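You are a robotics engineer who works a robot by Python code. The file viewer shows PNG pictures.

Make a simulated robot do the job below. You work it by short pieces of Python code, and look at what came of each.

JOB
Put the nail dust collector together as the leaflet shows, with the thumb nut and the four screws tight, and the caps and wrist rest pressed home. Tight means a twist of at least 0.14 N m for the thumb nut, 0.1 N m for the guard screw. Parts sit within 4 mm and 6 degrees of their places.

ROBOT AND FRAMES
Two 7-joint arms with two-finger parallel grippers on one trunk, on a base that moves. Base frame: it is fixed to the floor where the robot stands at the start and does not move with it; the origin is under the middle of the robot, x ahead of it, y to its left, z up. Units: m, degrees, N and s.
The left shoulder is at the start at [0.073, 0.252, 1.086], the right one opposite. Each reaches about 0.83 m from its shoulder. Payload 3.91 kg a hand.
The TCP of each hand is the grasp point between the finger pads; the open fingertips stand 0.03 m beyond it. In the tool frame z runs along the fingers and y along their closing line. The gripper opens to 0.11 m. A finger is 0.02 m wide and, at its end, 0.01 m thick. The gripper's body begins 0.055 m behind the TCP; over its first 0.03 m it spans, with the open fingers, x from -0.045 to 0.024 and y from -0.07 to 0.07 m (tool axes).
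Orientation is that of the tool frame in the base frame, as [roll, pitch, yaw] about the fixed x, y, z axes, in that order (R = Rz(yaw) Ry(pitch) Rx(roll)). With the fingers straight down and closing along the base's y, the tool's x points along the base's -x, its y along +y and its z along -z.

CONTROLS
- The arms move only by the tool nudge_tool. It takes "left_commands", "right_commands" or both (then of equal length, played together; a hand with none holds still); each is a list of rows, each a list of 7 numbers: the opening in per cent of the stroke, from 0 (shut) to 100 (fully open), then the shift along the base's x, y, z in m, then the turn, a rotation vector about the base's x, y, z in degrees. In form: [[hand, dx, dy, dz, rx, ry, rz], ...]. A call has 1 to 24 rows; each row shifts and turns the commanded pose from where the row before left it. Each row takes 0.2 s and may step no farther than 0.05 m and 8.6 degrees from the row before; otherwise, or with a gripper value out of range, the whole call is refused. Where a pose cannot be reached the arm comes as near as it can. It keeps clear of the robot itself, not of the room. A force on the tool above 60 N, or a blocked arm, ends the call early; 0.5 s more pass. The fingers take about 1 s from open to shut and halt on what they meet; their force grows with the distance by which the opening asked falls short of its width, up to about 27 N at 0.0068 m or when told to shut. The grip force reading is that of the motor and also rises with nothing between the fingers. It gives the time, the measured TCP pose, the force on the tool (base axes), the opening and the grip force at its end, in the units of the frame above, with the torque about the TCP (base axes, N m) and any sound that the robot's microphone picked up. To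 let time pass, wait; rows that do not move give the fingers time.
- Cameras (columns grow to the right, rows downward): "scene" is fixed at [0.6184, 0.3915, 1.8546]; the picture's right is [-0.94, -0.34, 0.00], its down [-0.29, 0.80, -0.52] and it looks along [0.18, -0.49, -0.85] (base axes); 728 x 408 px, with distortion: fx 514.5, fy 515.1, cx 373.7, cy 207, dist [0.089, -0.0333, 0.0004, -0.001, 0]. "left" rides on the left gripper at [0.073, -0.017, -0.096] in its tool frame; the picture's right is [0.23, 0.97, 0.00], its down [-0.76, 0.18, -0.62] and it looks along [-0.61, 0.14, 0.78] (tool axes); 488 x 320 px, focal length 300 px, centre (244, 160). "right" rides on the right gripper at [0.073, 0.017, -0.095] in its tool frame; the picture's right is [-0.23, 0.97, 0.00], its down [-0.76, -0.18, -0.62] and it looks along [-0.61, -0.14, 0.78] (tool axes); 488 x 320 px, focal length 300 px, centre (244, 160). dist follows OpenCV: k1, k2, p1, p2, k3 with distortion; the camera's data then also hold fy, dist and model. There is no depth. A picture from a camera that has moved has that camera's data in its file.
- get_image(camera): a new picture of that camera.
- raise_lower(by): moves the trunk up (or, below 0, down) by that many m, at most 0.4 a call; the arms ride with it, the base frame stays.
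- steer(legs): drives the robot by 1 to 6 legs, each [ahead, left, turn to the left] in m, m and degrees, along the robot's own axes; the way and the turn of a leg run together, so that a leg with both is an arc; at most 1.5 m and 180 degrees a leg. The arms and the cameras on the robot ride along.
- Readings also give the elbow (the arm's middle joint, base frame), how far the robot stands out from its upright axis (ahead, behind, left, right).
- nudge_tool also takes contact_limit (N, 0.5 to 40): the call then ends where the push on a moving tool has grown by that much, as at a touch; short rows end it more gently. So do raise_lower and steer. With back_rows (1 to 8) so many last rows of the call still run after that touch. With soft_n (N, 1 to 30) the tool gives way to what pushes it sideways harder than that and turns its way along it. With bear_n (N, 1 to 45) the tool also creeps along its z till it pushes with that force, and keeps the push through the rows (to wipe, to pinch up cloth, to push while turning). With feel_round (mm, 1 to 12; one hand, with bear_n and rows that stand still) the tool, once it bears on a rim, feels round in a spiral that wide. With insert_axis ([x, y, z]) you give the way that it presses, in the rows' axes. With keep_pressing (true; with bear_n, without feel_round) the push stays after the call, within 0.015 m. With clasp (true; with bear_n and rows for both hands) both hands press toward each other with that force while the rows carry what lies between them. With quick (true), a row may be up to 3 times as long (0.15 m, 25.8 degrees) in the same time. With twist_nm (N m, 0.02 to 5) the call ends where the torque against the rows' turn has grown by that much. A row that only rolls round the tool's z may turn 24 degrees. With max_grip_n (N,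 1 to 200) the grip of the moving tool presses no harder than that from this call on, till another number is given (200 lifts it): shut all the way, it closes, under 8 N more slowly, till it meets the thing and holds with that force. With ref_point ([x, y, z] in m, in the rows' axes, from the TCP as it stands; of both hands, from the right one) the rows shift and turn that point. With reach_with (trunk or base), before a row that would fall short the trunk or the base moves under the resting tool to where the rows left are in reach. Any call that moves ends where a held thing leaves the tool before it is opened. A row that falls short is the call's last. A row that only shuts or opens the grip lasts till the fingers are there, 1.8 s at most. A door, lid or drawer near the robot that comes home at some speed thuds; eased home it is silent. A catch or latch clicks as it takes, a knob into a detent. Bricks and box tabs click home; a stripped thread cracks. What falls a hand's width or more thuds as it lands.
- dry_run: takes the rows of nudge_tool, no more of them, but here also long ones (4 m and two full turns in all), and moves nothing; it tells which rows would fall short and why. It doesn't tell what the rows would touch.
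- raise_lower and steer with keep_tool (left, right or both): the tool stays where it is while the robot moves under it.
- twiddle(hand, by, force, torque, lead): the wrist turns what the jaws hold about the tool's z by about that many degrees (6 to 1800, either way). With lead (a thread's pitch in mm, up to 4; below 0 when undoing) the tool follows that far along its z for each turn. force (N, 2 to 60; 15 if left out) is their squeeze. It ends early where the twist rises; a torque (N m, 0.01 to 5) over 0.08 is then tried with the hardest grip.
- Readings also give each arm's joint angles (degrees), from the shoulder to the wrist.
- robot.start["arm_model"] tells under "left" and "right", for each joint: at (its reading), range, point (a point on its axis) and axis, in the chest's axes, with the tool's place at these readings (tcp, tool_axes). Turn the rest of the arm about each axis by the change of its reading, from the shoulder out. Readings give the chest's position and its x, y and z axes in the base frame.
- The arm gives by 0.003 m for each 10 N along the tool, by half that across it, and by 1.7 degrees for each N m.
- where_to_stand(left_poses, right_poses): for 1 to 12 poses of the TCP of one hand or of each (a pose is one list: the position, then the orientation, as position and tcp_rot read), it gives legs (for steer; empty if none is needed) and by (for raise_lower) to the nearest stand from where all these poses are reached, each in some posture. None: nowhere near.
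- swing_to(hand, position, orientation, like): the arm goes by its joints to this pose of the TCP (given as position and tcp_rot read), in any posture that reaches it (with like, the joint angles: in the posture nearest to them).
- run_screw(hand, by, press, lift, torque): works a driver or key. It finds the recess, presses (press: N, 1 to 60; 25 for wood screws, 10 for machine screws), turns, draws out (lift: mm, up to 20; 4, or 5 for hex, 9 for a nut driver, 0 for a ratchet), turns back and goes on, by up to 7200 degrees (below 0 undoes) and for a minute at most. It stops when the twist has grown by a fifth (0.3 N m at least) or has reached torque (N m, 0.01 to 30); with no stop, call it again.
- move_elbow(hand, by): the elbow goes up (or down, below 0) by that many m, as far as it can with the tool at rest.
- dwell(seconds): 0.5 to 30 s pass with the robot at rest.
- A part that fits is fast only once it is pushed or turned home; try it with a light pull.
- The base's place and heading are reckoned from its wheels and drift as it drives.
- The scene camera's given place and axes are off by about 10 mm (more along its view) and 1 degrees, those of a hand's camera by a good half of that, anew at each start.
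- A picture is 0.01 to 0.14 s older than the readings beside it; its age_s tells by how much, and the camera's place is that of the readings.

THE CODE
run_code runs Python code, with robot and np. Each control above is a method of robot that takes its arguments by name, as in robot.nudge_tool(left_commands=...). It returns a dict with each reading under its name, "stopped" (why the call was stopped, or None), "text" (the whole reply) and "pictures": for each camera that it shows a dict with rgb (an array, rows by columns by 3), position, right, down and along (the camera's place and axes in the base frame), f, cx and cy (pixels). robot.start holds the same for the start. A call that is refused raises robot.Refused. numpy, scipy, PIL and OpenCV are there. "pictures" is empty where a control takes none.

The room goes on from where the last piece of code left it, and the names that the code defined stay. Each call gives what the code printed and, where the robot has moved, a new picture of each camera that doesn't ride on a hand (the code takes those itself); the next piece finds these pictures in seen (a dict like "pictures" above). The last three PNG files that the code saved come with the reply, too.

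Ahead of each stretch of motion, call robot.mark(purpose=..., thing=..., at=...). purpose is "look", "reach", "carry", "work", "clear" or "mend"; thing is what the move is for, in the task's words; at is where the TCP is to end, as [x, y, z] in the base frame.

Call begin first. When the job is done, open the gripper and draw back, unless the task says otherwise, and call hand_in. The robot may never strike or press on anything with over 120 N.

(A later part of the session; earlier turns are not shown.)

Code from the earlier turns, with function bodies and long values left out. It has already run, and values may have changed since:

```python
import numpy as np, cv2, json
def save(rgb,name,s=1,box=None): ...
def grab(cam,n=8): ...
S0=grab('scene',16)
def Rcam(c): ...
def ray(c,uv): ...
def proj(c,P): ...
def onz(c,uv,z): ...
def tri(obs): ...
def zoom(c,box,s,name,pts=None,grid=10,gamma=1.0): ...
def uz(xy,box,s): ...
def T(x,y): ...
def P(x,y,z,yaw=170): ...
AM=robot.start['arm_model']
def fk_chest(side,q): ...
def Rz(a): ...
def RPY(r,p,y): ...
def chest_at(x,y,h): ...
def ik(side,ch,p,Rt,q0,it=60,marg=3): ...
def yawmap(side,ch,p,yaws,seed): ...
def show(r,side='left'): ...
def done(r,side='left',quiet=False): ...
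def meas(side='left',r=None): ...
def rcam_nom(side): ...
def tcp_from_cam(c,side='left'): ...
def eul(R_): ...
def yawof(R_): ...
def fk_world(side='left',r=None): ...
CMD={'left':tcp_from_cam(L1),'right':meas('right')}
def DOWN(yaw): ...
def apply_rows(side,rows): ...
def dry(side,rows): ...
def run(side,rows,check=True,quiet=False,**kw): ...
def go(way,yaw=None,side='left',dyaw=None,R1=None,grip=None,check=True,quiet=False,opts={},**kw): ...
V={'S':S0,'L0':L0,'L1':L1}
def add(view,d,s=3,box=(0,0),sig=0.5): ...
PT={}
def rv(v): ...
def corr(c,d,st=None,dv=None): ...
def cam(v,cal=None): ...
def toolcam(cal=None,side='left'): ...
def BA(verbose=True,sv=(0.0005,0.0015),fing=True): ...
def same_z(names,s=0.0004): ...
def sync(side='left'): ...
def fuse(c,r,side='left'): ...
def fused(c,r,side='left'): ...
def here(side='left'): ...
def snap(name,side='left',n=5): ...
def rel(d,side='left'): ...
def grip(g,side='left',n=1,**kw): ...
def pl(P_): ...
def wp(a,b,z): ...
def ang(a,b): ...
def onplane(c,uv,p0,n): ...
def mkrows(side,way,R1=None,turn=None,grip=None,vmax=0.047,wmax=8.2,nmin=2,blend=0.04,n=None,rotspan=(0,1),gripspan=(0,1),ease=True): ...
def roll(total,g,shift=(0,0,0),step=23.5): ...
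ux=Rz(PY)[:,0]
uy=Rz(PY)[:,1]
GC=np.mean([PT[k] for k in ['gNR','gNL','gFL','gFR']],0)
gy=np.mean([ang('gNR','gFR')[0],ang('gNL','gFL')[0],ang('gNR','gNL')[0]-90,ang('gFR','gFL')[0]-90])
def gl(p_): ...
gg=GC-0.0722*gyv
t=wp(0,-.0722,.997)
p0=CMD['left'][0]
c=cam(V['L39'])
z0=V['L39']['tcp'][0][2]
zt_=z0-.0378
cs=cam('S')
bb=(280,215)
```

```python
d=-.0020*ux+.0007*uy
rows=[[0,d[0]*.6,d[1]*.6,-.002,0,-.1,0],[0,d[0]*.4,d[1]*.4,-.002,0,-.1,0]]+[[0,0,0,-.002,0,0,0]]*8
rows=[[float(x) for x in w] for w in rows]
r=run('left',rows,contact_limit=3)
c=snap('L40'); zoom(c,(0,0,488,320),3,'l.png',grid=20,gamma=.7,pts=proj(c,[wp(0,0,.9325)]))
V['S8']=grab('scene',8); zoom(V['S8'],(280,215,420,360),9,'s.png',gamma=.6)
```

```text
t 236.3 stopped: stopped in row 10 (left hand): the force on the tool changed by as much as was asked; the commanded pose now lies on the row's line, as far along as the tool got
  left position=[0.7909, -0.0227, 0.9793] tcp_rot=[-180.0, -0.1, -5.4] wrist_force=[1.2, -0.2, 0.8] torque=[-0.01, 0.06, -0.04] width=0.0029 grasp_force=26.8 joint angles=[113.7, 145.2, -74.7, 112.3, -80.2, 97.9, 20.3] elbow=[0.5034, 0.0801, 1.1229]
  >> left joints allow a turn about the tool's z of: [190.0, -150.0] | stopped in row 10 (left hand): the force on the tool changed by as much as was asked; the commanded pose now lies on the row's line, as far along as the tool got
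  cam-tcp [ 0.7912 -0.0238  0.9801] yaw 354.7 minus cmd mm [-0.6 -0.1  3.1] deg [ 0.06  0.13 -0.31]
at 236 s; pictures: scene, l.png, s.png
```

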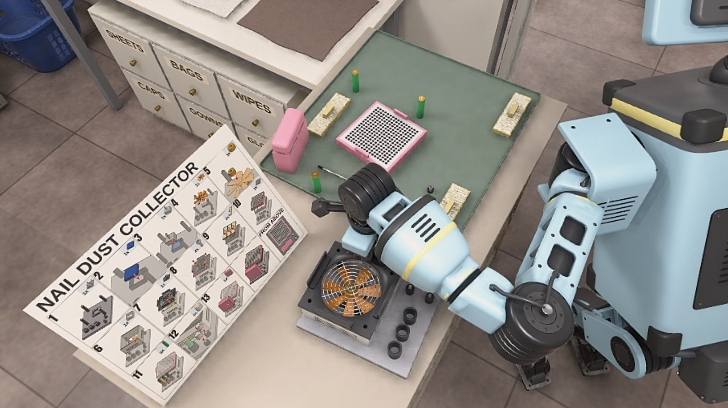

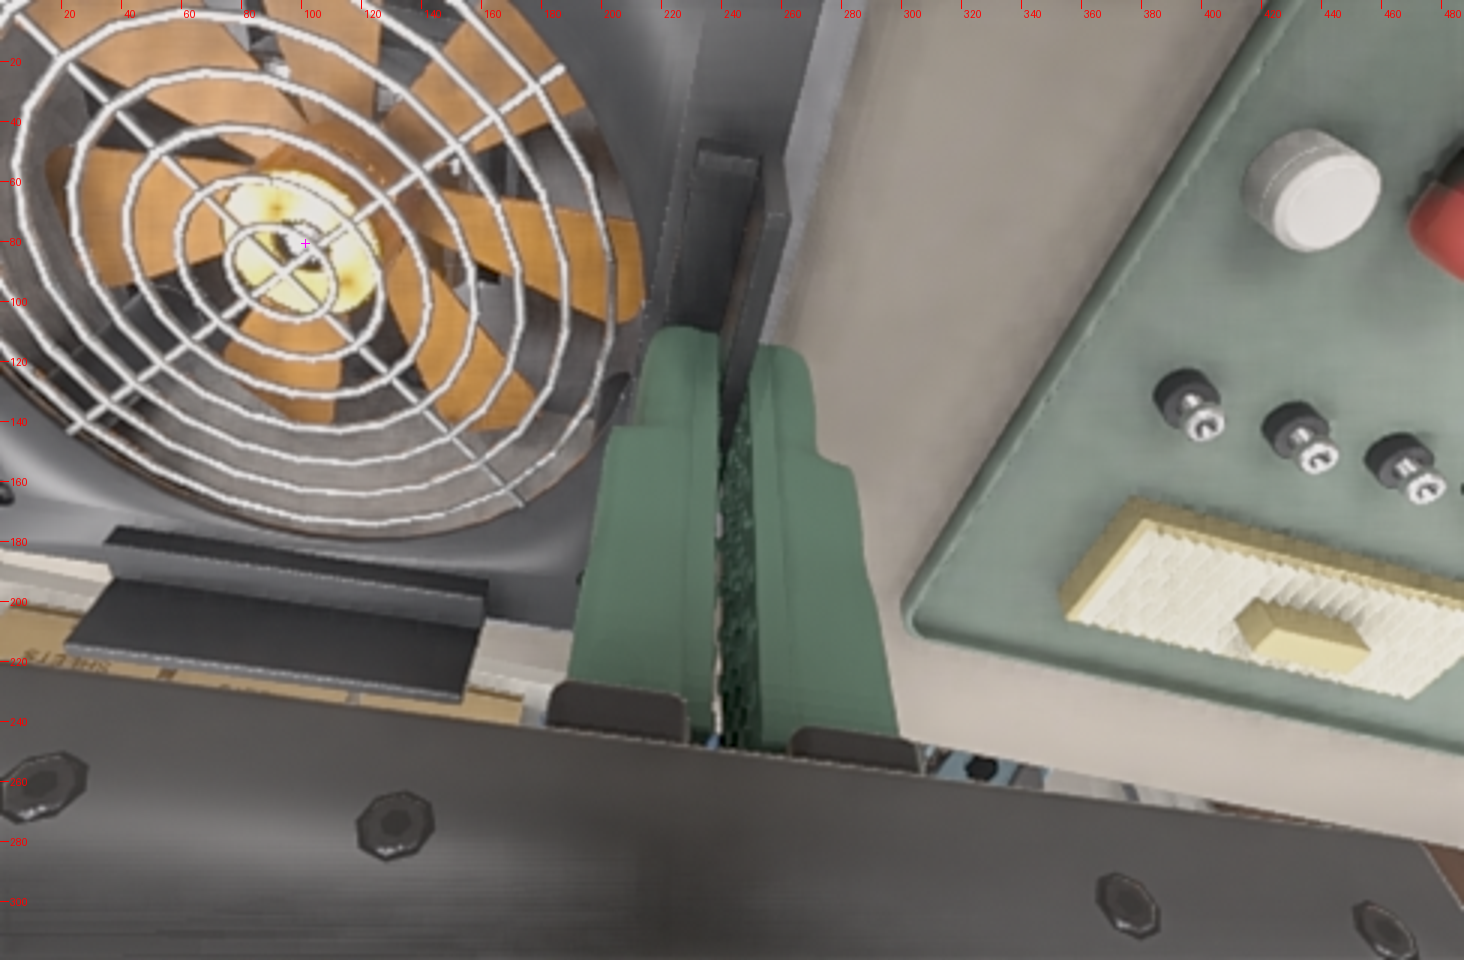

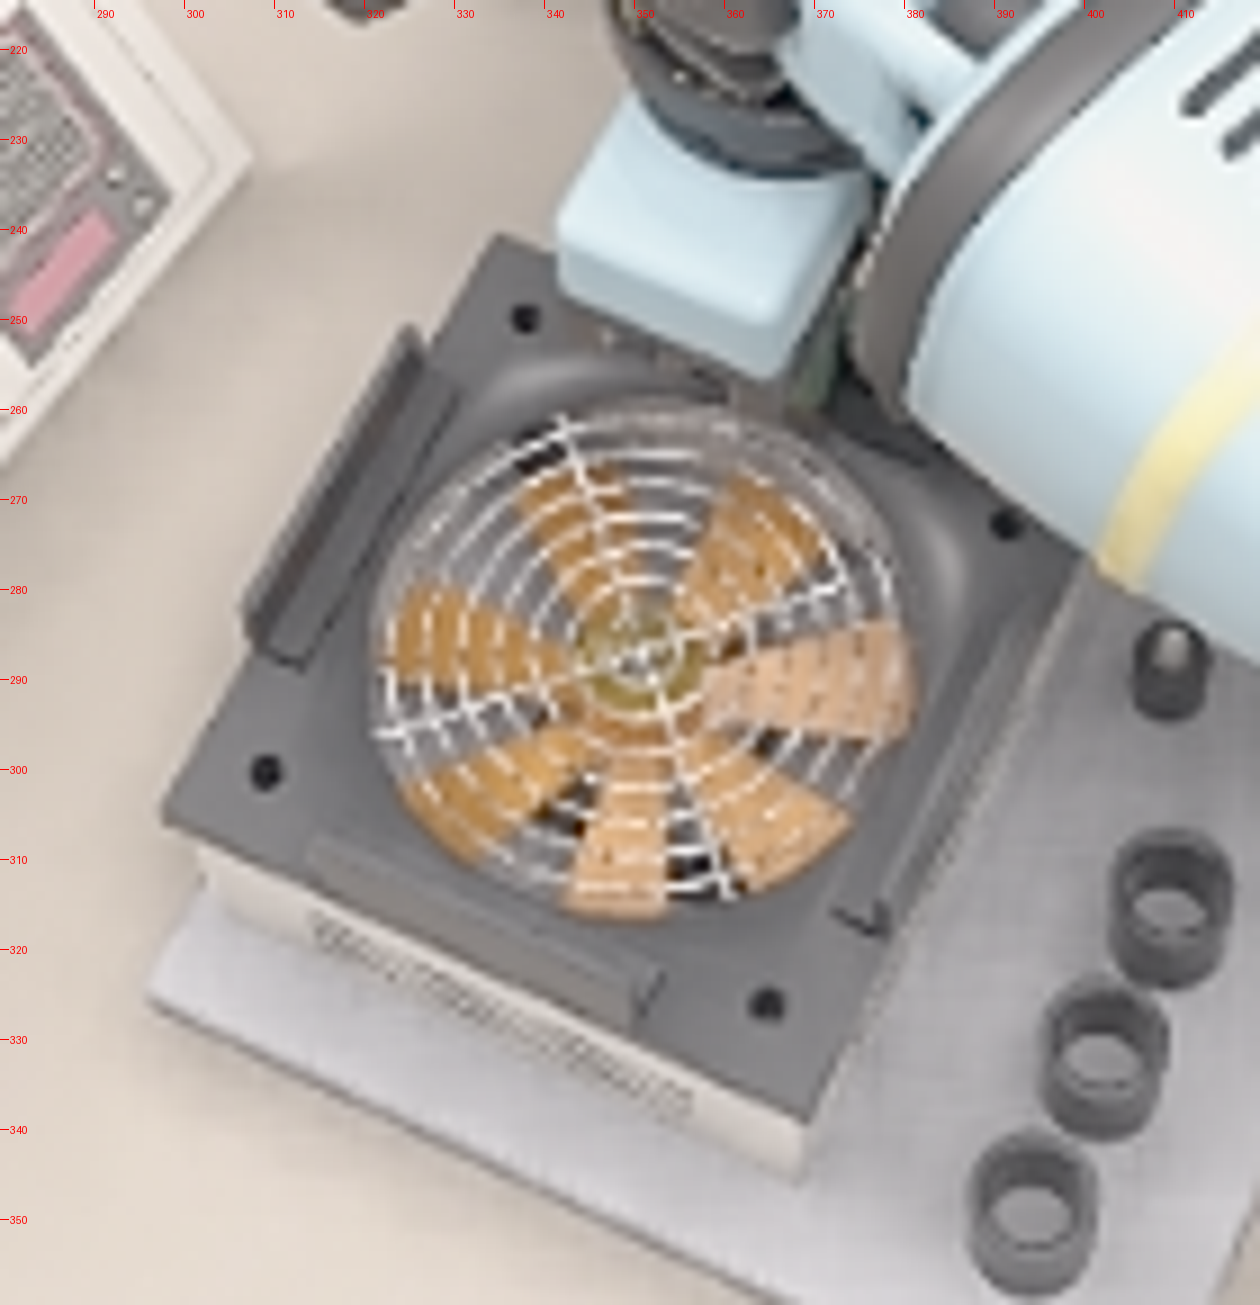

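```python
def dark_centroid(c,uv,rad=3.0,bright=False):
    g=c['rgb'].mean(2); u,v=uv
    for it in range(4):
        U,Vv=np.meshgrid(np.arange(int(u)-12,int(u)+13),np.arange(int(v)-12,int(v)+13)); rr=np.hypot(U-u,Vv-v)
        G=g[np.clip(Vv,0,g.shape[0]-1),np.clip(U,0,g.shape[1]-1)]
        if bright: G=-G
        m=np.clip(rad+.5-rr,0,1); ref=np.median(G[(rr>rad-.8)&(rr<rad+.4)]); lo=G[rr<rad].min()
        w=np.clip(ref-.2*(ref-lo)-G,0,None)*m; u,v=(w*U).sum()/w.sum(),(w*Vv).sum()/w.sum()
    return u,v
for nm,k in [('FR','pFR'),('NR','pNR'),('NL','pNL'),('FL','pFL')]:
    u0=proj(cs,PT[k])[0]; a=dark_centroid(V['S2'],u0,2.8); b_=dark_centroid(V['S8'],u0+[0,-.7],3.0)
    A=pl(onz(cs,a,.9390)); B=pl(onz(cs,b_,.9420)); print(nm,A,B,np.round((B-A)*1e3,2))
c=cam(V['L40']); z0=V['L40']['tcp'][0][2]; zt_=z0-.0378
for nm,xy,z in [('centre',(281,273),zt_-.0008),('nut',(302,242),.9325),('w1',(563,66),zt_-.0008),('w2',(68,434),zt_-.0008),('w3',(524,505),zt_-.0008)]:
    print(nm,pl(onz(c,uz(xy,(0,0),3),z)))
```

```text
FR [ 0.0578 -0.0577  0.939 ] [ 0.0563 -0.0571  0.942 ] [-1.49  0.6   3.  ]
NR [-0.0577 -0.0578  0.939 ] [-0.0588 -0.0573  0.942 ] [-1.18  0.5   3.  ]
NL [-0.0572  0.0575  0.939 ] [-0.0581  0.0582  0.942 ] [-0.83  0.67  3.  ]
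FL [0.0578 0.0577 0.939 ] [0.0566 0.0579 0.942 ] [-1.22  0.17  3.  ]
centre [-0.0012  0.0007  0.9415]
nut [0.0002 0.0005 0.9325]
w1 [ 0.0392 -0.0406  0.9415]
w2 [-0.0422  0.0417  0.9415]
w3 [-0.0422 -0.0405  0.9415]
at 236 s; pictures: none, as the robot has not moved
```

```python
POST0={nm:pl(onz(cs,dark_centroid(V['S2'],proj(cs,PT['p'+nm])[0],2.8),.9390)) for nm in ['FR','NR','NL','FL']}
def holes(Sv):
    o={}
    for nm in POST0:
        b_=dark_centroid(Sv,proj(cs,PT['p'+nm])[0]+[0,-.7],3.0); o[nm]=pl(onz(cs,b_,.9420))-POST0[nm]; print(nm,np.round(o[nm]*1e3,2))
    return o
d=.0011*ux-.0004*uy
r=run('left',[[0,float(d[0]),float(d[1]),0,0,0,.1],[0,0,0,0,0,0,0]],check=False)
V['S9']=grab('scene',10); o=holes(V['S9'])
```

```text
t 236.8 stopped: None
  left position=[0.7913, -0.0245, 0.9803] tcp_rot=[-179.9, -0.1, -4.8] wrist_force=[0.1, -0.1, -0.5] torque=[0.01, -0.02, 0.02] width=0.0029 grasp_force=27.0 joint angles=[113.5, 145.0, -74.7, 112.2, -80.2, 97.8, 20.9] elbow=[0.5058, 0.0805, 1.1228]
  >> left joints allow a turn about the tool's z of: [190.0, -150.0]
  cam-tcp [ 0.7918 -0.0247  0.9802] yaw 355.3 minus cmd mm [-0.5 -0.4  0.1] deg [ 0.03 -0.04  0.47]
FR [-0.83  0.27  3.  ]
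NR [-0.55 -0.54  3.  ]
NL [-0.9  -0.29  3.  ]
FL [-1.3  -0.23  3.  ]
at 237 s; pictures: scene
```

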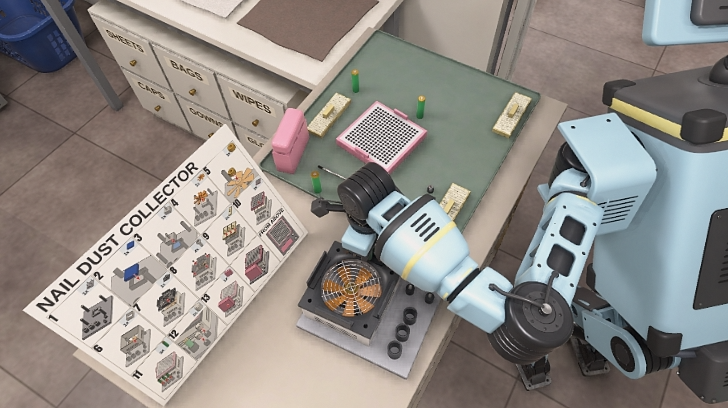

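```python
d=.0008*ux+.0003*uy
r=run('left',[[0,float(d[0]),float(d[1]),0,0,0,-.1],[0,0,0,0,0,0,0]],check=False)
V['S9']=grab('scene',10); o=holes(V['S9'])
c=snap('L41'); zoom(c,(60,45,140,125),12,'l.png',gamma=1.0,pts=proj(c,[wp(0,0,.9325),wp(0,0,.9415)]))
```

```text
t 237.3 stopped: None
  left position=[0.7914, -0.0245, 0.9803] tcp_rot=[-179.9, -0.1, -4.8] wrist_force=[-0.3, 0.1, 0.1] torque=[-0.06, -0.07, 0.0] width=0.0029 grasp_force=27.5 joint angles=[113.5, 145.0, -74.7, 112.2, -80.2, 97.8, 20.9] elbow=[0.5058, 0.0805, 1.1228]
  >> left joints allow a turn about the tool's z of: [190.0, -150.0]
  cam-tcp [ 0.7919 -0.0247  0.9802] yaw 355.3 minus cmd mm [-1.2 -0.7  0.1] deg [ 0.03 -0.04  0.57]
FR [-0.57  0.32  3.  ]
NR [-0.1  -0.35  3.  ]
NL [-0.62 -0.03  3.  ]
FL [-0.67  0.18  3.  ]
at 237 s; pictures: scene, l.png
```

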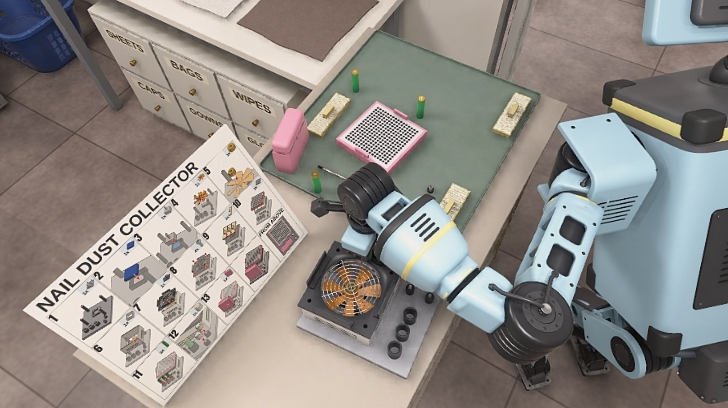

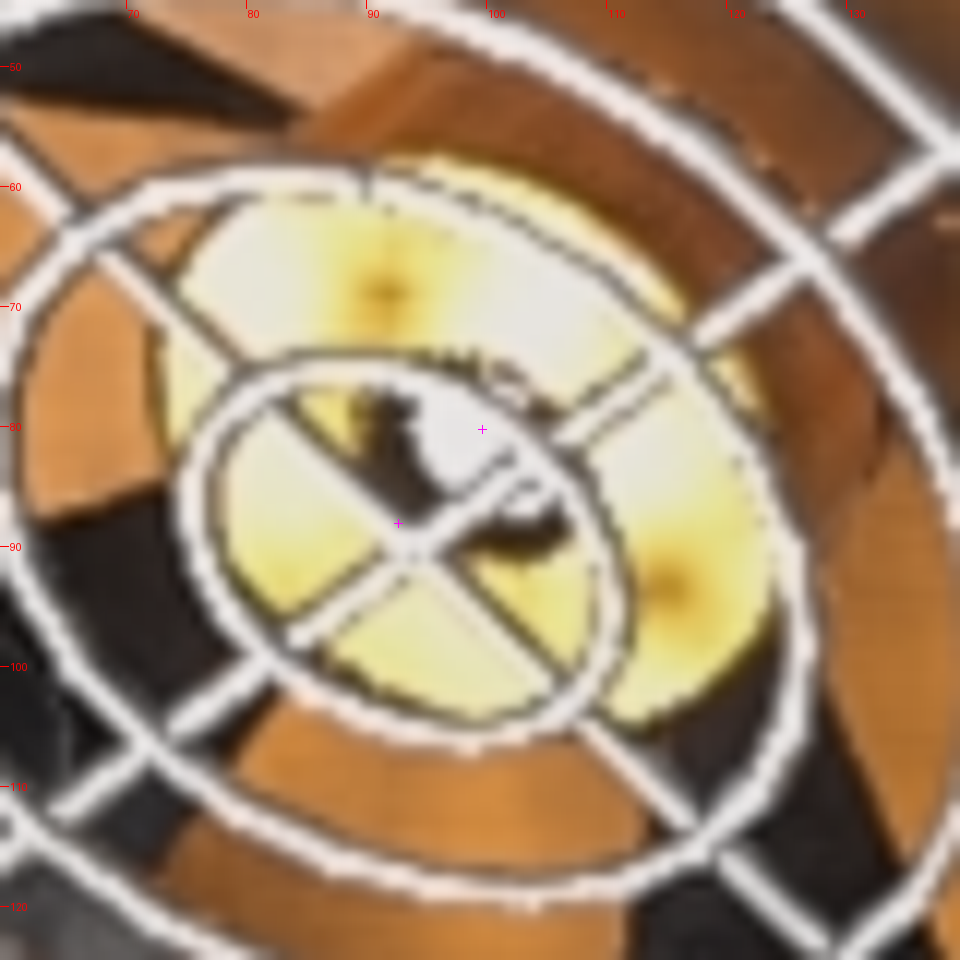

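```python
p0=CMD['left'][0]; up=[p0[0],p0[1],1.02]
for nm,way,yw in [('s4',[[.751,-.156,1.0],[.751,-.156,.905]],340),('s1',[[.731,-.262,1.0],[.731,-.262,.905]],340),
 ('pNR',[[.738,-.005,1.02],[.738,-.005,.975]],310),('pNL',[[.748,.109,1.02],[.748,.109,.975]],400),('pFL',[[.862,.1,1.02],[.862,.1,.975]],310),
 ('so1',[[.68,.043,1.05],[.68,.043,.96]],265),('so3',[[.688,.115,1.05],[.688,.115,.96]],265),('pin1',[[.657,-.006,1.02],[.657,-.006,.93]],355),
 ('f3',[[.68,-.222,1.0],[.68,-.222,.905]],260),('f2',[[.78,-.3,1.0],[.606,-.547,1.0],[.606,-.547,.905]],260)]:
    print(nm,dry('left',mkrows('left',[up]+way,R1=DOWN(yw)))[:330])
```

```text
s4 every row is in reach
s1 every row is in reach
pNR left hand would fall short: row 5, 6 (row 5: joint 2, 6 at its end (1 is at the shoulder); short by 0.014 m and 4.0 degrees; another posture of the arm reaches the last pose; with reach_with the robot looks for a place from which the rows are in reach)
pNL left hand would fall short: row 5, 6, 7 (row 5: joint 2, 6 at its end (1 is at the shoulder); short by 0.015 m and 3.0 degrees; another posture of the arm reaches the last pose; with reach_with the robot looks for a place from which the rows are in reach)
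pFL every row is in reach
so1 left hand would fall short: row 5, 6, 7, 8, 9, 10, 12 (row 5: joint 2, 6 at its end (1 is at the shoulder); short by 0.004 m and 1.0 degrees; another posture of the arm reaches the last pose; with reach_with the robot looks for a place from which the rows are in reach)
so3 left hand would fall short: row 5, 6, 7, 8, 9, 10, 11, 13 (row 5: joint 2, 6 at its end (1 is at the shoulder); short by 0.011 m and 3.0 degrees; another posture of the arm reaches the last pose; with reach_with the robot looks for a place from which the rows are in reach)
pin1 left hand would fall short: row 3, 4, 5, 6, 8 (row 3: joint 2, 6 at its end (1 is at the shoulder); short by 0.007 m and 0.0 degrees; another posture of the arm reaches the last pose; with reach_with the robot looks for a place from which the rows are in reach)
f3 left hand would fall short: row 10, 11, 12, 13, 14 (row 10: joint 4 at its end (1 is at the shoulder); short by 0.004 m and 1.0 degrees; the last pose is in reach with the trunk moved by -0.15 m; with reach_with the robot looks for a place from which the rows are in reach)
f2 every row is in reach
at 237 s; pictures: scene
```

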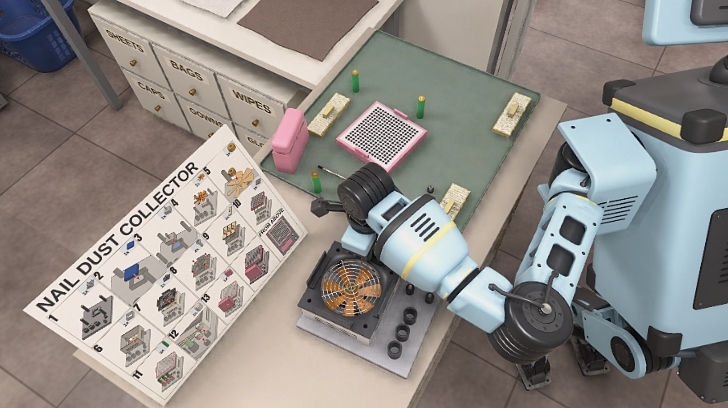

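```python
cs=cam('S')
zoom(S0,(265,95,320,180),14,'a.png',grid=5,gamma=1.3)
for nm,xy,z in [('wr b1',(133,752),.8645),('wr b2',(221,770),.8645),('wr b3',(296,592),.8645),('f1',(393,452),.888),('f2',(1320,447),.888),('f3',(996,930),.888),('cap1',(493,890),.881)]: print(nm,onz(cs,T(*xy),z))
for z in (.95,.96,.97,.98): print(z,onz(cs,T(192,535),z))
```

```text
wr b1 [ 1.0862 -0.1933  0.8645]
wr b2 [ 1.0433 -0.1981  0.8645]
wr b3 [ 1.0536 -0.3073  0.8645]
f1 [ 1.0342 -0.3879  0.888 ]
f2 [ 0.6063 -0.5457  0.888 ]
f3 [ 0.678  -0.2227  0.888 ]
cap1 [ 0.8949 -0.1704  0.881 ]
0.95 [ 1.0734 -0.2605  0.95  ]
0.96 [ 1.0684 -0.2532  0.96  ]
0.97 [ 1.0634 -0.246   0.97  ]
0.98 [ 1.0584 -0.2388  0.98  ]
at 237 s; pictures: a.png
```

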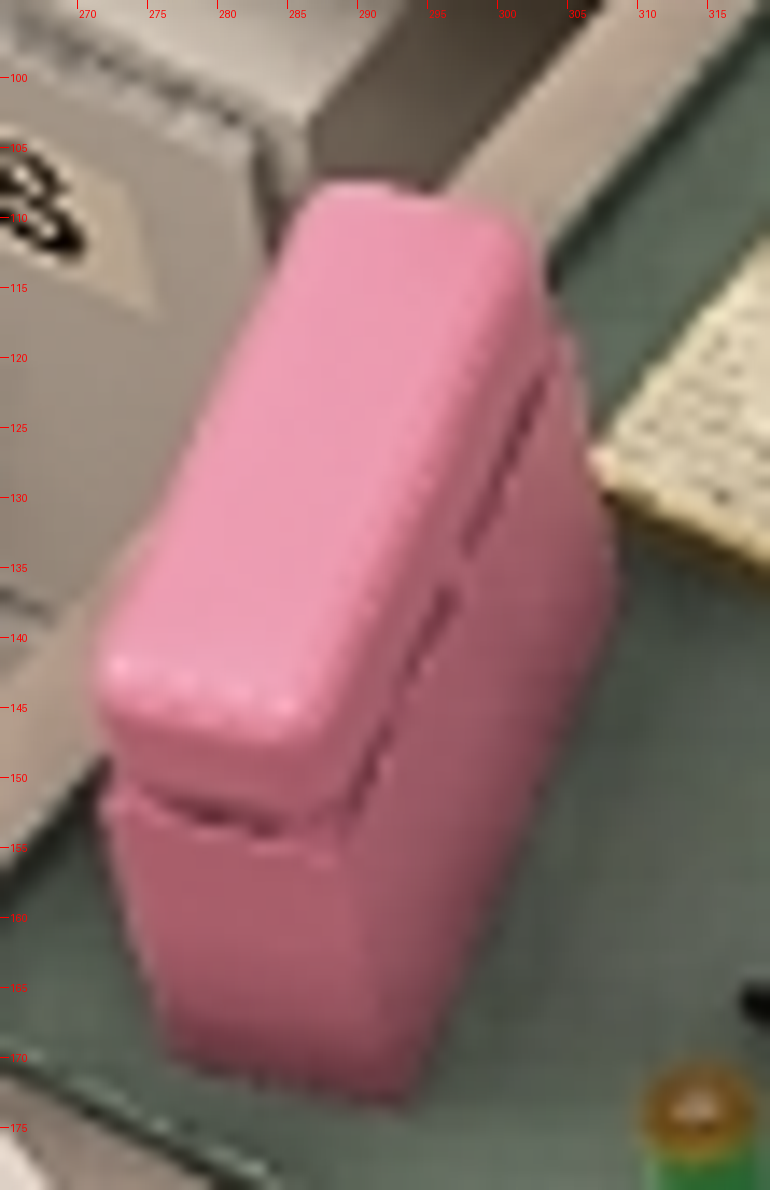

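```python
# geometry from the model
_,_,pts_,axs_=fk_chest('left',AM['left']['at']); S_,E_,W_=pts_[1],pts_[3],pts_[5]
L1_=np.linalg.norm(E_-S_);L2_=np.linalg.norm(W_-E_)
o1=np.arccos(abs(axs_[2]@(E_-S_))/L1_); o2=np.arccos(abs(axs_[4]@(W_-E_))/L2_); print(L1_,L2_,np.degrees([o1,o2]))
def armgeo(Sh,h,P_,sw):
    Wr=np.array(P_)+[0,0,.19]; dv=Wr-Sh; d=np.linalg.norm(dv); a=dv/d
    if d>L1_+L2_-1e-4: return None
    al=np.arccos((L1_**2+d*d-L2_**2)/(2*L1_*d)); be=np.arccos((L2_**2+d*d-L1_**2)/(2*L2_*d))
    n1=np.cross([0,0,1],a); n1/=np.linalg.norm(n1); n2=np.cross(a,n1); n=np.outer(np.cos(sw),n1)+np.outer(np.sin(sw),n2)
    u=np.cos(al-o1)*a+np.sin(al-o1)*n; f=np.cos(be-o2)*a-np.sin(be-o2)*n
    E=Sh+L1_*(np.cos(al)*a+np.sin(al)*n)
    pole=Rz(h)[:,1]; fw=Rz(h)[:,0]
    back=np.degrees(np.arccos(u@pole))*np.where(u@fw<0,1,-1)
    return 90+back,np.degrees(np.arccos(-f[:,2])),np.degrees(al+be-o1-o2),E,d
r_=V['L18']['r']; Sh=np.array(r_['chest position'])+np.array(r_['chest axes']).T@[.02,.252,0]; print(Sh)
g=armgeo(Sh,-57.1,r_['left_position'],np.radians([-10,-5,0,5])); print(g,r_['left_joint angles'],r_['left_elbow'])
```

```text
0.3340963483787274 0.30869449298618856 [5.1561 5.5911]
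[ 0.4625 -0.2477  1.0849]
(array([136.1122, 136.4823, 136.7984, 137.0592]), array([99.6516, 96.2798, 92.904 , 89.5383]), np.float64(80.75024635081427), array([[0.4972, 0.0838, 1.0617],
       [0.4944, 0.0849, 1.0816],
       [0.4928, 0.0846, 1.1015],
       [0.4924, 0.083 , 1.1215]]), np.float64(0.44891258705614395)) [124.5, 146.7, -84.2, 102.1, -91.1, 98.1, 7.2] [0.4958, 0.086, 1.0721]
at 237 s; pictures: none, as the robot has not moved
```

```python
o1,o2=-abs(o1),-abs(o2)
print(armgeo(Sh,-57.1,r_['left_position'],np.radians([-10,-5,0,5])))
TG={'s1':(.731,-.262,.905),'s4':(.751,-.156,.905),'f3':(.678,-.223,.905),'f2':(.606,-.546,.905),'f1':(1.034,-.388,.905),'bat1':(1.004,-.496,.94),'rest':(1.07,-.25,.965),'rest up':(1.05,-.25,1.02),
'pNR':(.738,-.005,.975),'pNRhi':(.738,-.005,1.01),'pNL':(.748,.109,.975),'pNLhi':(.748,.109,1.01),'pFL':(.862,.1,1.0),'so1':(.681,.043,.96),'so1hi':(.681,.043,1.0),'so3':(.688,.115,.96),'so3hi':(.688,.115,1.0),'pin1':(.657,-.006,.93),'pin1hi':(.657,-.006,.97),'resthi':(.685,.079,1.06)}
SW=np.radians(np.arange(-60,6,2.5))
def score(x,y,h,dz=0,names=None):
    Sh=np.array([x,y,1.085+dz])+Rz(h)@[.0715,.252,0]; o={}
    for k,p_ in TG.items():
        if names and k not in names: continue
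        g=armgeo(Sh,h,p_,SW)
        if g is None: o[k]=-20; continue
        q2,q6,q4,E,d=g
        o[k]=round(float(min(np.max(np.minimum(147-q2,115-q6)),144-q4,(.640-d)*500)),1)
    return o
print(score(.2122,-.326,-57.1))
res=[]
for h in range(-60,-9,2):
    for y in np.arange(-.6,-.05,.02):
        for dep in (.25,.27,.29):
            x=(dep+.182*y)/.983; o=score(x,y,h); res.append((min(o.values()),min(v for k,v in o.items() if k not in('f3','resthi')),round(x,3),round(y,3),h,dep,o))
for i in (0,1):
    res.sort(key=lambda r:-r[i])
    for r_ in res[:4]: print(r_[:6],{k:v for k,v in r_[6].items() if v<5})
```

```text
(array([146.3514, 146.7396, 147.0718, 147.3462]), array([100.3846,  96.3583,  92.3328,  88.3188]), np.float64(102.24458414859194), array([[0.4972, 0.0838, 1.0617],
       [0.4944, 0.0849, 1.0816],
       [0.4928, 0.0846, 1.1015],
       [0.4924, 0.083 , 1.1215]]), np.float64(0.44891258705614395))
{'s1': 2.5, 's4': 9.3, 'f3': -7.5, 'f2': 14.8, 'f1': 26.0, 'bat1': 21.7, 'rest': 14.3, 'rest up': 16.6, 'pNR': -3.2, 'pNRhi': -2.6, 'pNL': -3.7, 'pNLhi': -3.1, 'pFL': 11.9, 'so1': -12.7, 'so1hi': -10.9, 'so3': -11.2, 'so3hi': -10.4, 'pin1': -16.2, 'pin1hi': -14.0, 'resthi': -9.7}
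(-1.3, -0.1, np.float64(0.217), np.float64(-0.42), -40, 0.29) {'f3': -1.3, 'rest': -0.1, 'so1': 4.1, 'so1hi': 4.7, 'pin1': 0.1, 'pin1hi': 1.9, 'resthi': 4.8}
(-1.8, -0.7, np.float64(0.221), np.float64(-0.4), -38, 0.29) {'f3': -1.8, 'rest': -0.7, 'pin1': 3.3, 'pin1hi': 4.7}
(-2.1, -2.1, np.float64(0.214), np.float64(-0.44), -42, 0.29) {'f3': -0.2, 'rest': -0.3, 'so1': 2.2, 'so1hi': 2.8, 'pin1': -2.1, 'pin1hi': -0.4, 'resthi': 3.9}
(-2.4, -1.3, np.float64(0.208), np.float64(-0.36), -44, 0.27) {'f3': -2.4, 'bat1': 4.6, 'rest': 0.1, 'so1': 1.6, 'so1hi': 2.4, 'so3': 1.6, 'so3hi': 2.6, 'pin1': -1.3, 'pin1hi': 0.6, 'resthi': 2.6}
(-4.8, 2.4, np.float64(0.232), np.float64(-0.34), -40, 0.29) {'f3': -4.8, 'bat1': 2.9, 'so1': 4.3, 'so1hi': 4.7, 'so3': 3.0, 'so3hi': 3.8, 'pin1': 2.4, 'pin1hi': 4.4, 'resthi': 4.1}
(-3.3, 1.9, np.float64(0.228), np.float64(-0.36), -38, 0.29) {'f3': -3.3, 'bat1': 1.9, 'rest': 2.2, 'pin1': 4.6}
(-4.4, 1.5, np.float64(0.228), np.float64(-0.36), -40, 0.29) {'f3': -4.4, 'so1': 3.9, 'so1hi': 4.6, 'so3': 3.3, 'so3hi': 4.2, 'pin1': 1.5, 'pin1hi': 3.3, 'resthi': 4.1}
(-2.7, 0.9, np.float64(0.225), np.float64(-0.38), -38, 0.29) {'f3': -2.7, 'bat1': 4.7, 'rest': 0.9, 'pin1': 3.9}
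at 237 s; pictures: none, as the robot has not moved
```

```python
sp=BA(verbose=False)
for k in ['s1','s2','s3','s4','cap2','pFR','pFL','pNR','pNL']: print(k,PT[k],np.round(sp[k]*1e3,1))
tc=toolcam(); zoom(V['L35'],(170,100,320,260),8,'a.png',gamma=.6)
for nm,xy in {'tip in':(716,336),'tip out':(655,334),'step in':(634,425),'step out':(610,429),'top out':(567,680),'block out':(548,690),'block in':(685,697)}.items():
    print(nm,onplane(tc,uz(xy,(0,0),3),[.01,0,0],np.array([1.,0,0])))
```

```text
s1 [ 0.731  -0.2626  0.8796] [0.4 0.5 1.2]
s2 [ 0.7379 -0.2275  0.8796] [0.4 0.5 1.2]
s3 [ 0.7444 -0.192   0.8796] [0.4 0.5 1.2]
s4 [ 0.7508 -0.1564  0.8797] [0.4 0.5 1.2]
cap2 [ 0.812  -0.1561  0.8801] [0.4 0.6 1.3]
pFR [ 0.8521 -0.0152  0.9394] [0.2 0.3 1.1]
pFL [0.8623 0.1003 0.9393] [0.6 0.4 1.2]
pNR [ 0.7378 -0.0049  0.9393] [0.3 0.3 1.1]
pNL [0.7482 0.1094 0.9392] [0.4 0.4 1.1]
tip in [ 0.01   -0.0029  0.0288]
tip out [ 0.01   -0.0124  0.0259]
step in [ 0.01   -0.0135  0.0015]
step out [ 0.01   -0.0165 -0.0002]
top out [ 0.01   -0.0164 -0.0407]
block out [ 0.01   -0.0179 -0.0421]
block in [ 0.01   -0.0051 -0.0409]
at 237 s; pictures: a.png
```

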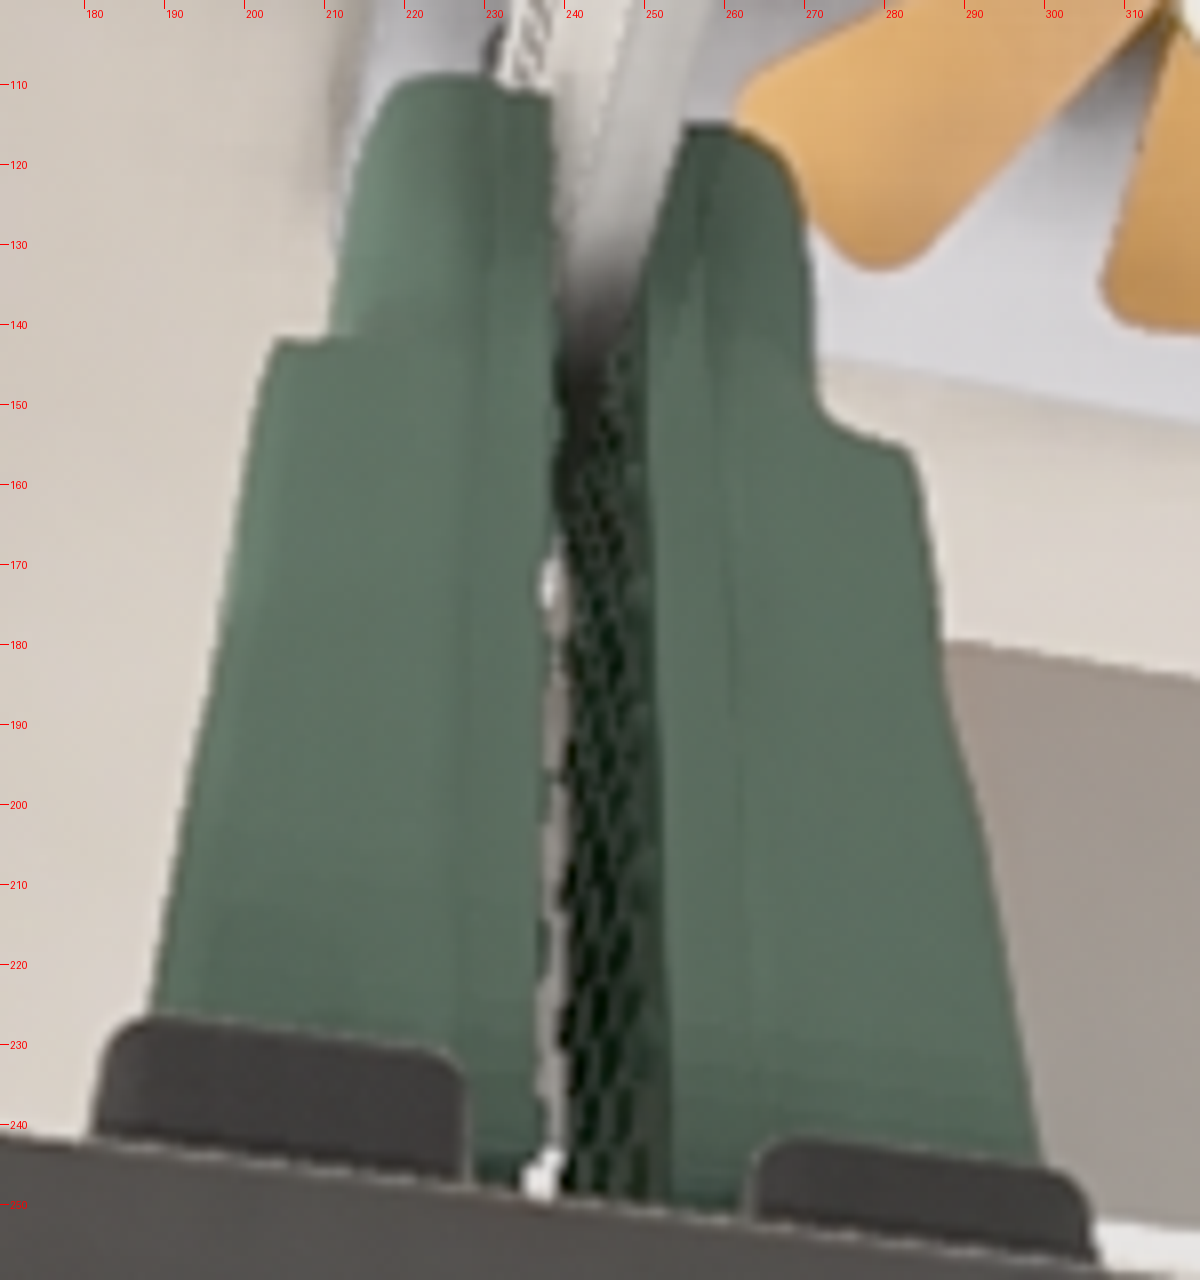

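```python
CMD['left']=here()
robot.mark(purpose='clear',thing='guard',at=[0.792,-0.025,1.01])
r=grip(11)
s=PT['s4']; p0=CMD['left'][0]
robot.mark(purpose='reach',thing='guard screw',at=[float(s[0]),float(s[1]),0.906])
r=go([[p0[0],p0[1],1.012],[s[0],s[1],1.005],[s[0],s[1],.925]],yaw=350,grip=17,blend=.025,gripspan=(.2,.3))
c=snap('L42'); zoom(c,(160,60,320,200),9,'l.png',gamma=.8,pts=proj(c,[PT[k] for k in ['s4','s3','s2']]))
V['S10']=grab('scene',10); o=holes(V['S10'])
```

```text
t 237.9 stopped: None
  left position=[0.7933, -0.0229, 0.9806] tcp_rot=[-179.9, -0.1, -4.8] wrist_force=[0.0, 0.0, -0.3] torque=[-0.02, -0.01, 0.0] width=0.012 grasp_force=0.0 joint angles=[113.5, 144.9, -74.7, 111.9, -80.2, 97.8, 20.8] elbow=[0.5056, 0.0802, 1.1235]
  >> left joints allow a turn about the tool's z of: [190.0, -150.0]
  cam-tcp [ 0.7934 -0.0234  0.9801] yaw 355.2 minus cmd mm [ 1.5  1.3 -0.1] deg [-0.01  0.   -0.02]
t 240.2 stopped: None
  left position=[0.7514, -0.155, 0.9233] tcp_rot=[179.8, -0.1, -10.1] wrist_force=[-0.2, 0.3, 0.0] torque=[0.0, 0.03, -0.02] width=0.0191 grasp_force=0.1 joint angles=[111.3, 138.8, -80.6, 134.3, -82.6, 86.7, 42.8] elbow=[0.5403, 0.0708, 1.1271]
  >> left joints allow a turn about the tool's z of: [210.0, -130.0]
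  cam-tcp [ 0.7515 -0.1556  0.9232] yaw 349.9 minus cmd mm [ 0.7  0.9 -1.8] deg [-0.25 -0.13 -0.07]
FR [-0.65  0.35  3.  ]
NR [-0.17  0.07  3.  ]
NL [-0.67 -0.06  3.  ]
FL [-0.75  0.36  3.  ]
at 240 s; pictures: scene, l.png
```

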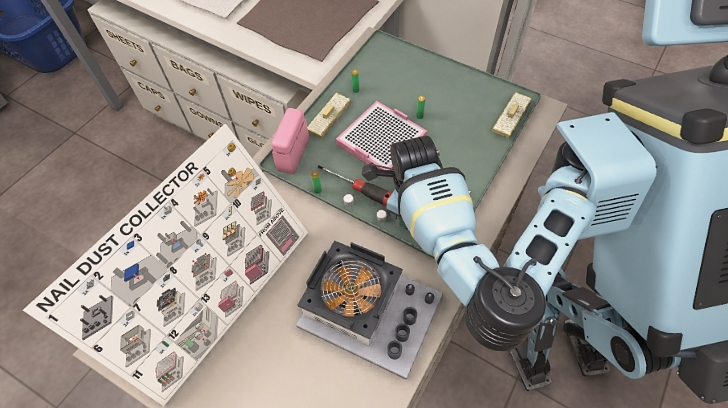

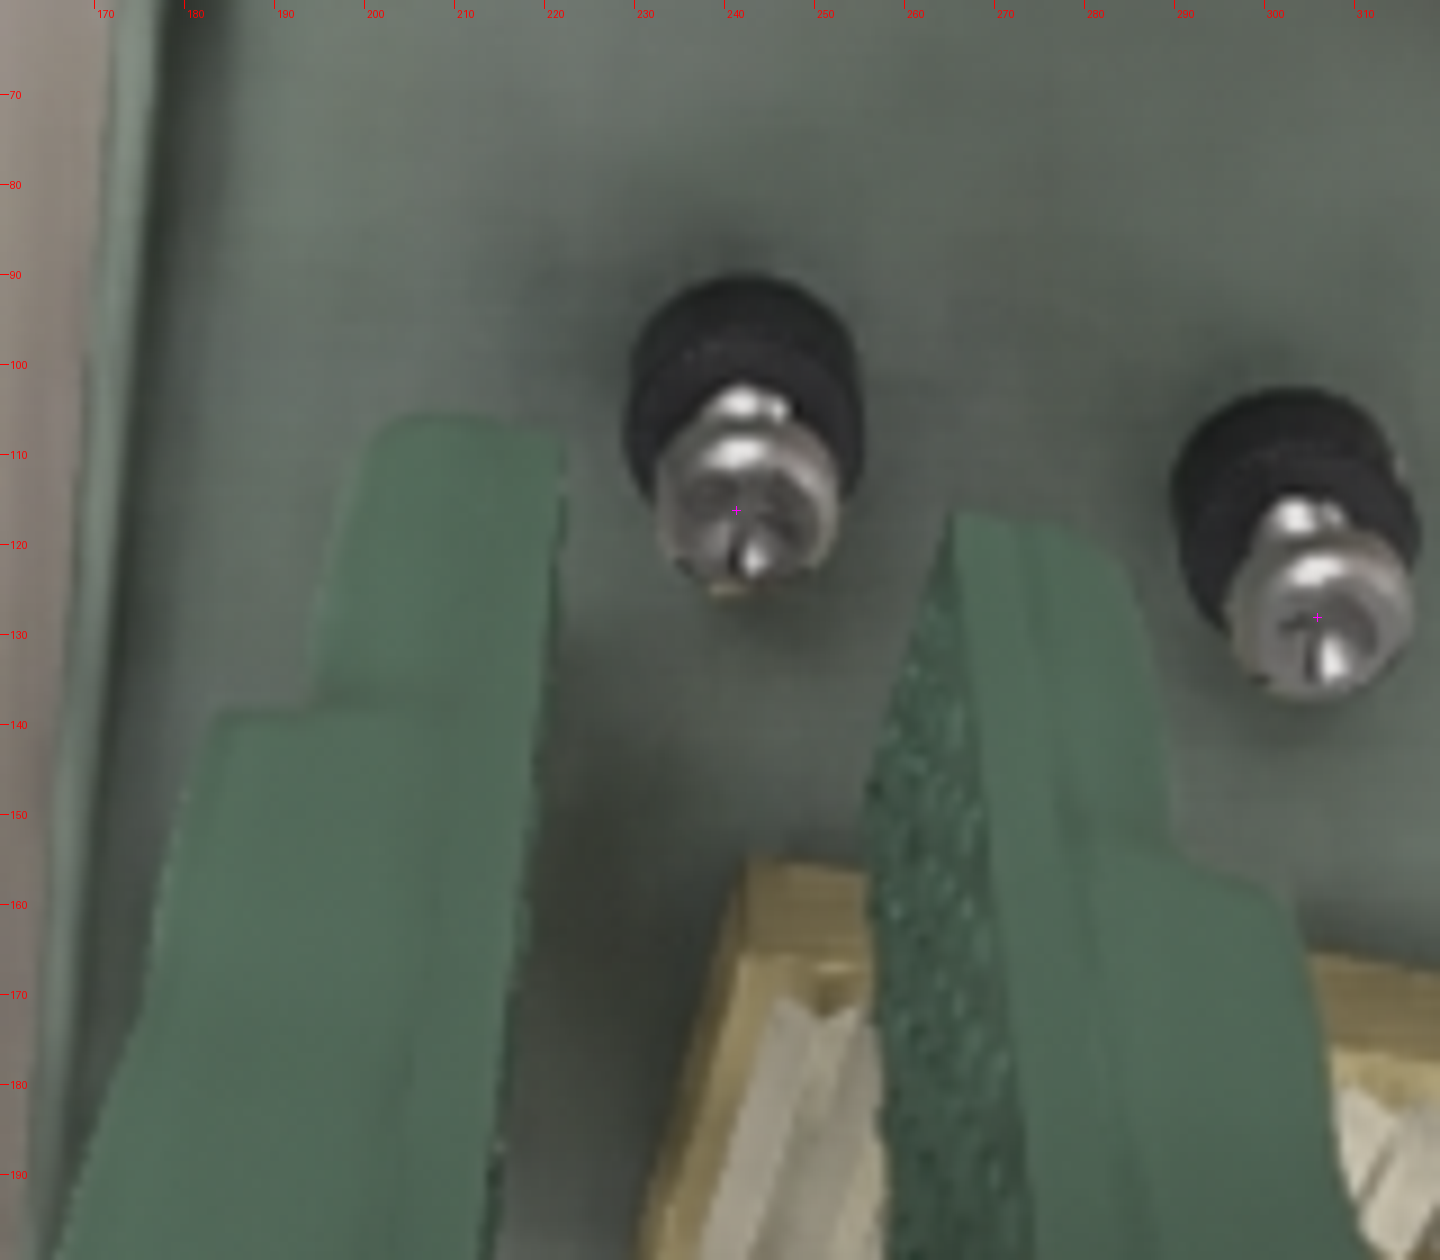

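```python
c=cam(V['L42']); bb=(160,60)
def circ(P_,r_,z,n=16): return [[P_[0]+r_*np.cos(a),P_[1]+r_*np.sin(a),z] for a in np.arange(n)*2*np.pi/n]
e=onz(c,uz((745,272),bb,9),.8645); dr=e-c['position']; dr[2]=0; dr/=np.linalg.norm(dr); cen=e+dr*.0074; print('sleeve centre',cen)
for nm,xy,r_ in [('sleeve top',(745,340),-.0074),('head bottom',(745,415),-.0054),('head top near',(745,462),-.0047),('head top far',(742,594),.0050)]:
    print(nm,onplane(c,uz(xy,bb,9),cen+dr*r_,dr))
print(c['tcp'][0])
c21=cam('L21'); 
zoom(c21,(440,130,488,180),16,'b.png',gamma=.7,pts=proj(c21,circ(PT['s4'],.0054,.8797)+circ(PT['s4'],.0054,.876)+circ(PT['s4'],.0074,.8645)))
c=cam(V['L40']); zoom(c,(375,110,488,175),12,'a.png',gamma=.7,pts=proj(c,circ(PT['s4'],.0054,.8797,10)+circ(PT['s4'],.0074,.8645,10)))
```

```text
sleeve centre [ 0.7513 -0.157   0.8645]
sleeve top [ 0.7587 -0.1567  0.8736]
head bottom [ 0.7567 -0.1567  0.879 ]
head top near [ 0.756  -0.1567  0.8832]
head top far [ 0.7463 -0.1569  0.8817]
[ 0.7515 -0.1556  0.9232]
at 240 s; pictures: b.png, a.png
```

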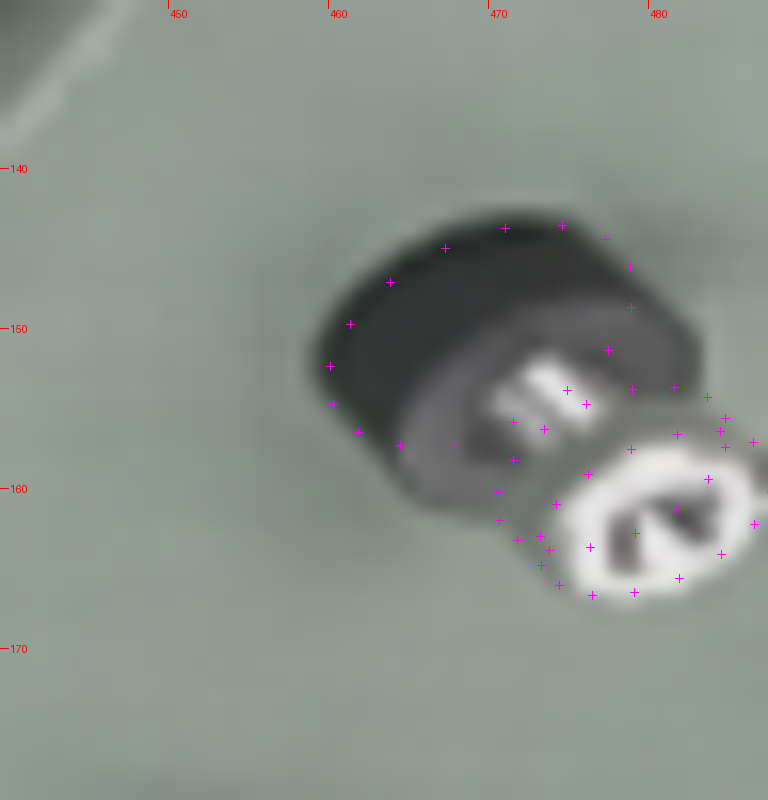

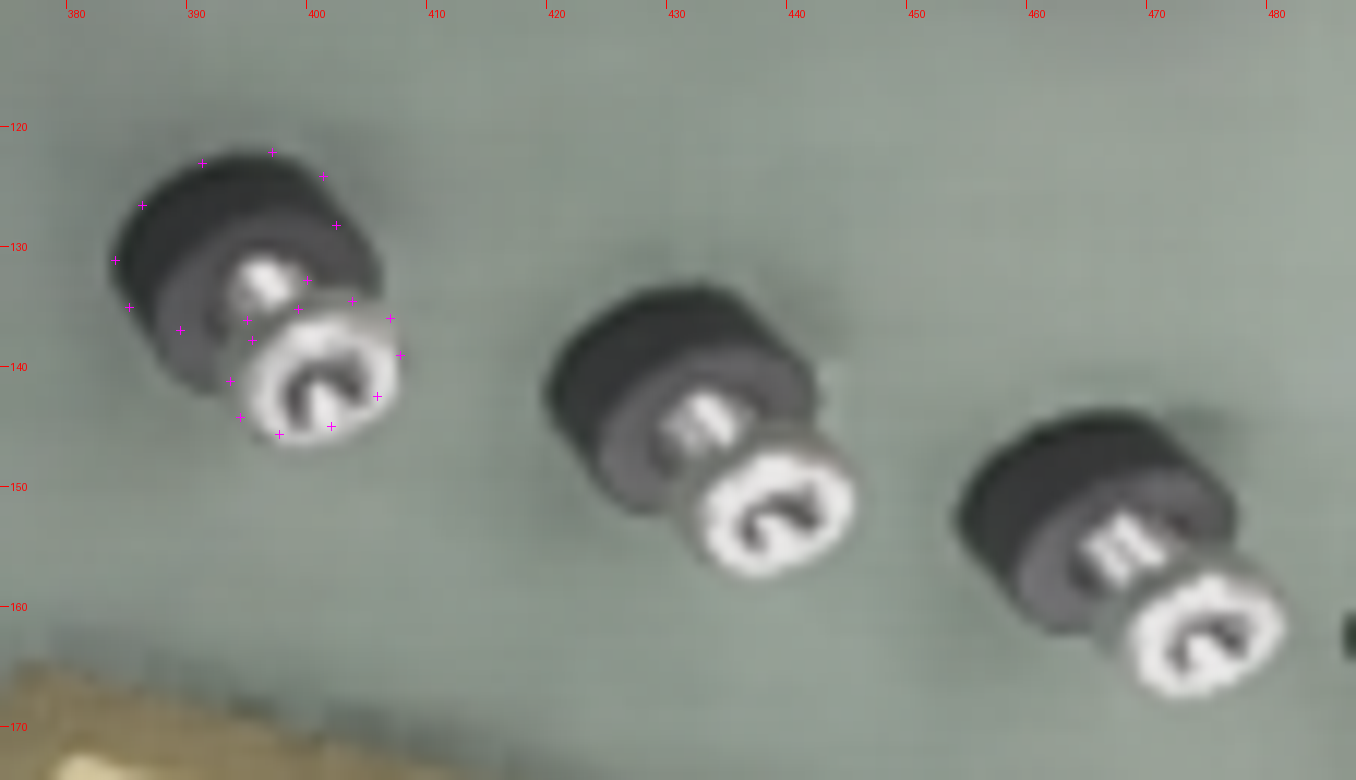

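```python
add('L42',{'s3':(1322,632)},9,(160,60),1.0)
cur=here()[0]; CMD['left']=(np.r_[cur[:2],CMD['left'][0][2]-.0008],CMD['left'][1])
r=go([.7511,-.1568,.9058],vmax=.008)
r=grip(0,max_grip_n=20)
c=snap('L43'); zoom(c,(200,90,280,170),14,'l.png',gamma=.8,pts=proj(toolcam(),[[0,0,z] for z in (.02,.025,.03,.035)]))
```

```text
t 241.4 stopped: None
  left position=[0.7511, -0.1552, 0.9058] tcp_rot=[179.8, -0.1, -10.1] wrist_force=[-0.4, 0.7, 0.1] torque=[0.01, -0.03, 0.0] width=0.0191 grasp_force=0.1 joint angles=[111.0, 138.4, -84.3, 134.6, -85.2, 83.8, 43.2] elbow=[0.5458, 0.0736, 1.123]
  >> left joints allow a turn about the tool's z of: [210.0, -130.0]
  cam-tcp [ 0.7515 -0.1554  0.9056] yaw 349.9 minus cmd mm [ 0.4  1.4 -0.2] deg [-0.24 -0.05 -0.07]
t 242.7 stopped: None
  left position=[0.751, -0.1551, 0.9059] tcp_rot=[179.8, -0.1, -10.1] wrist_force=[-0.2, -0.5, 0.3] torque=[0.0, 0.01, -0.02] width=0.01 grasp_force=16.5 joint angles=[111.0, 138.5, -84.3, 134.7, -85.2, 83.8, 43.2] elbow=[0.5458, 0.0736, 1.123]
  >> left joints allow a turn about the tool's z of: [210.0, -130.0]
  cam-tcp [ 0.7513 -0.1553  0.9057] yaw 349.9 minus cmd mm [ 0.2  1.5 -0.1] deg [-0.23 -0.06 -0.07]
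at 243 s; pictures: scene, l.png
```

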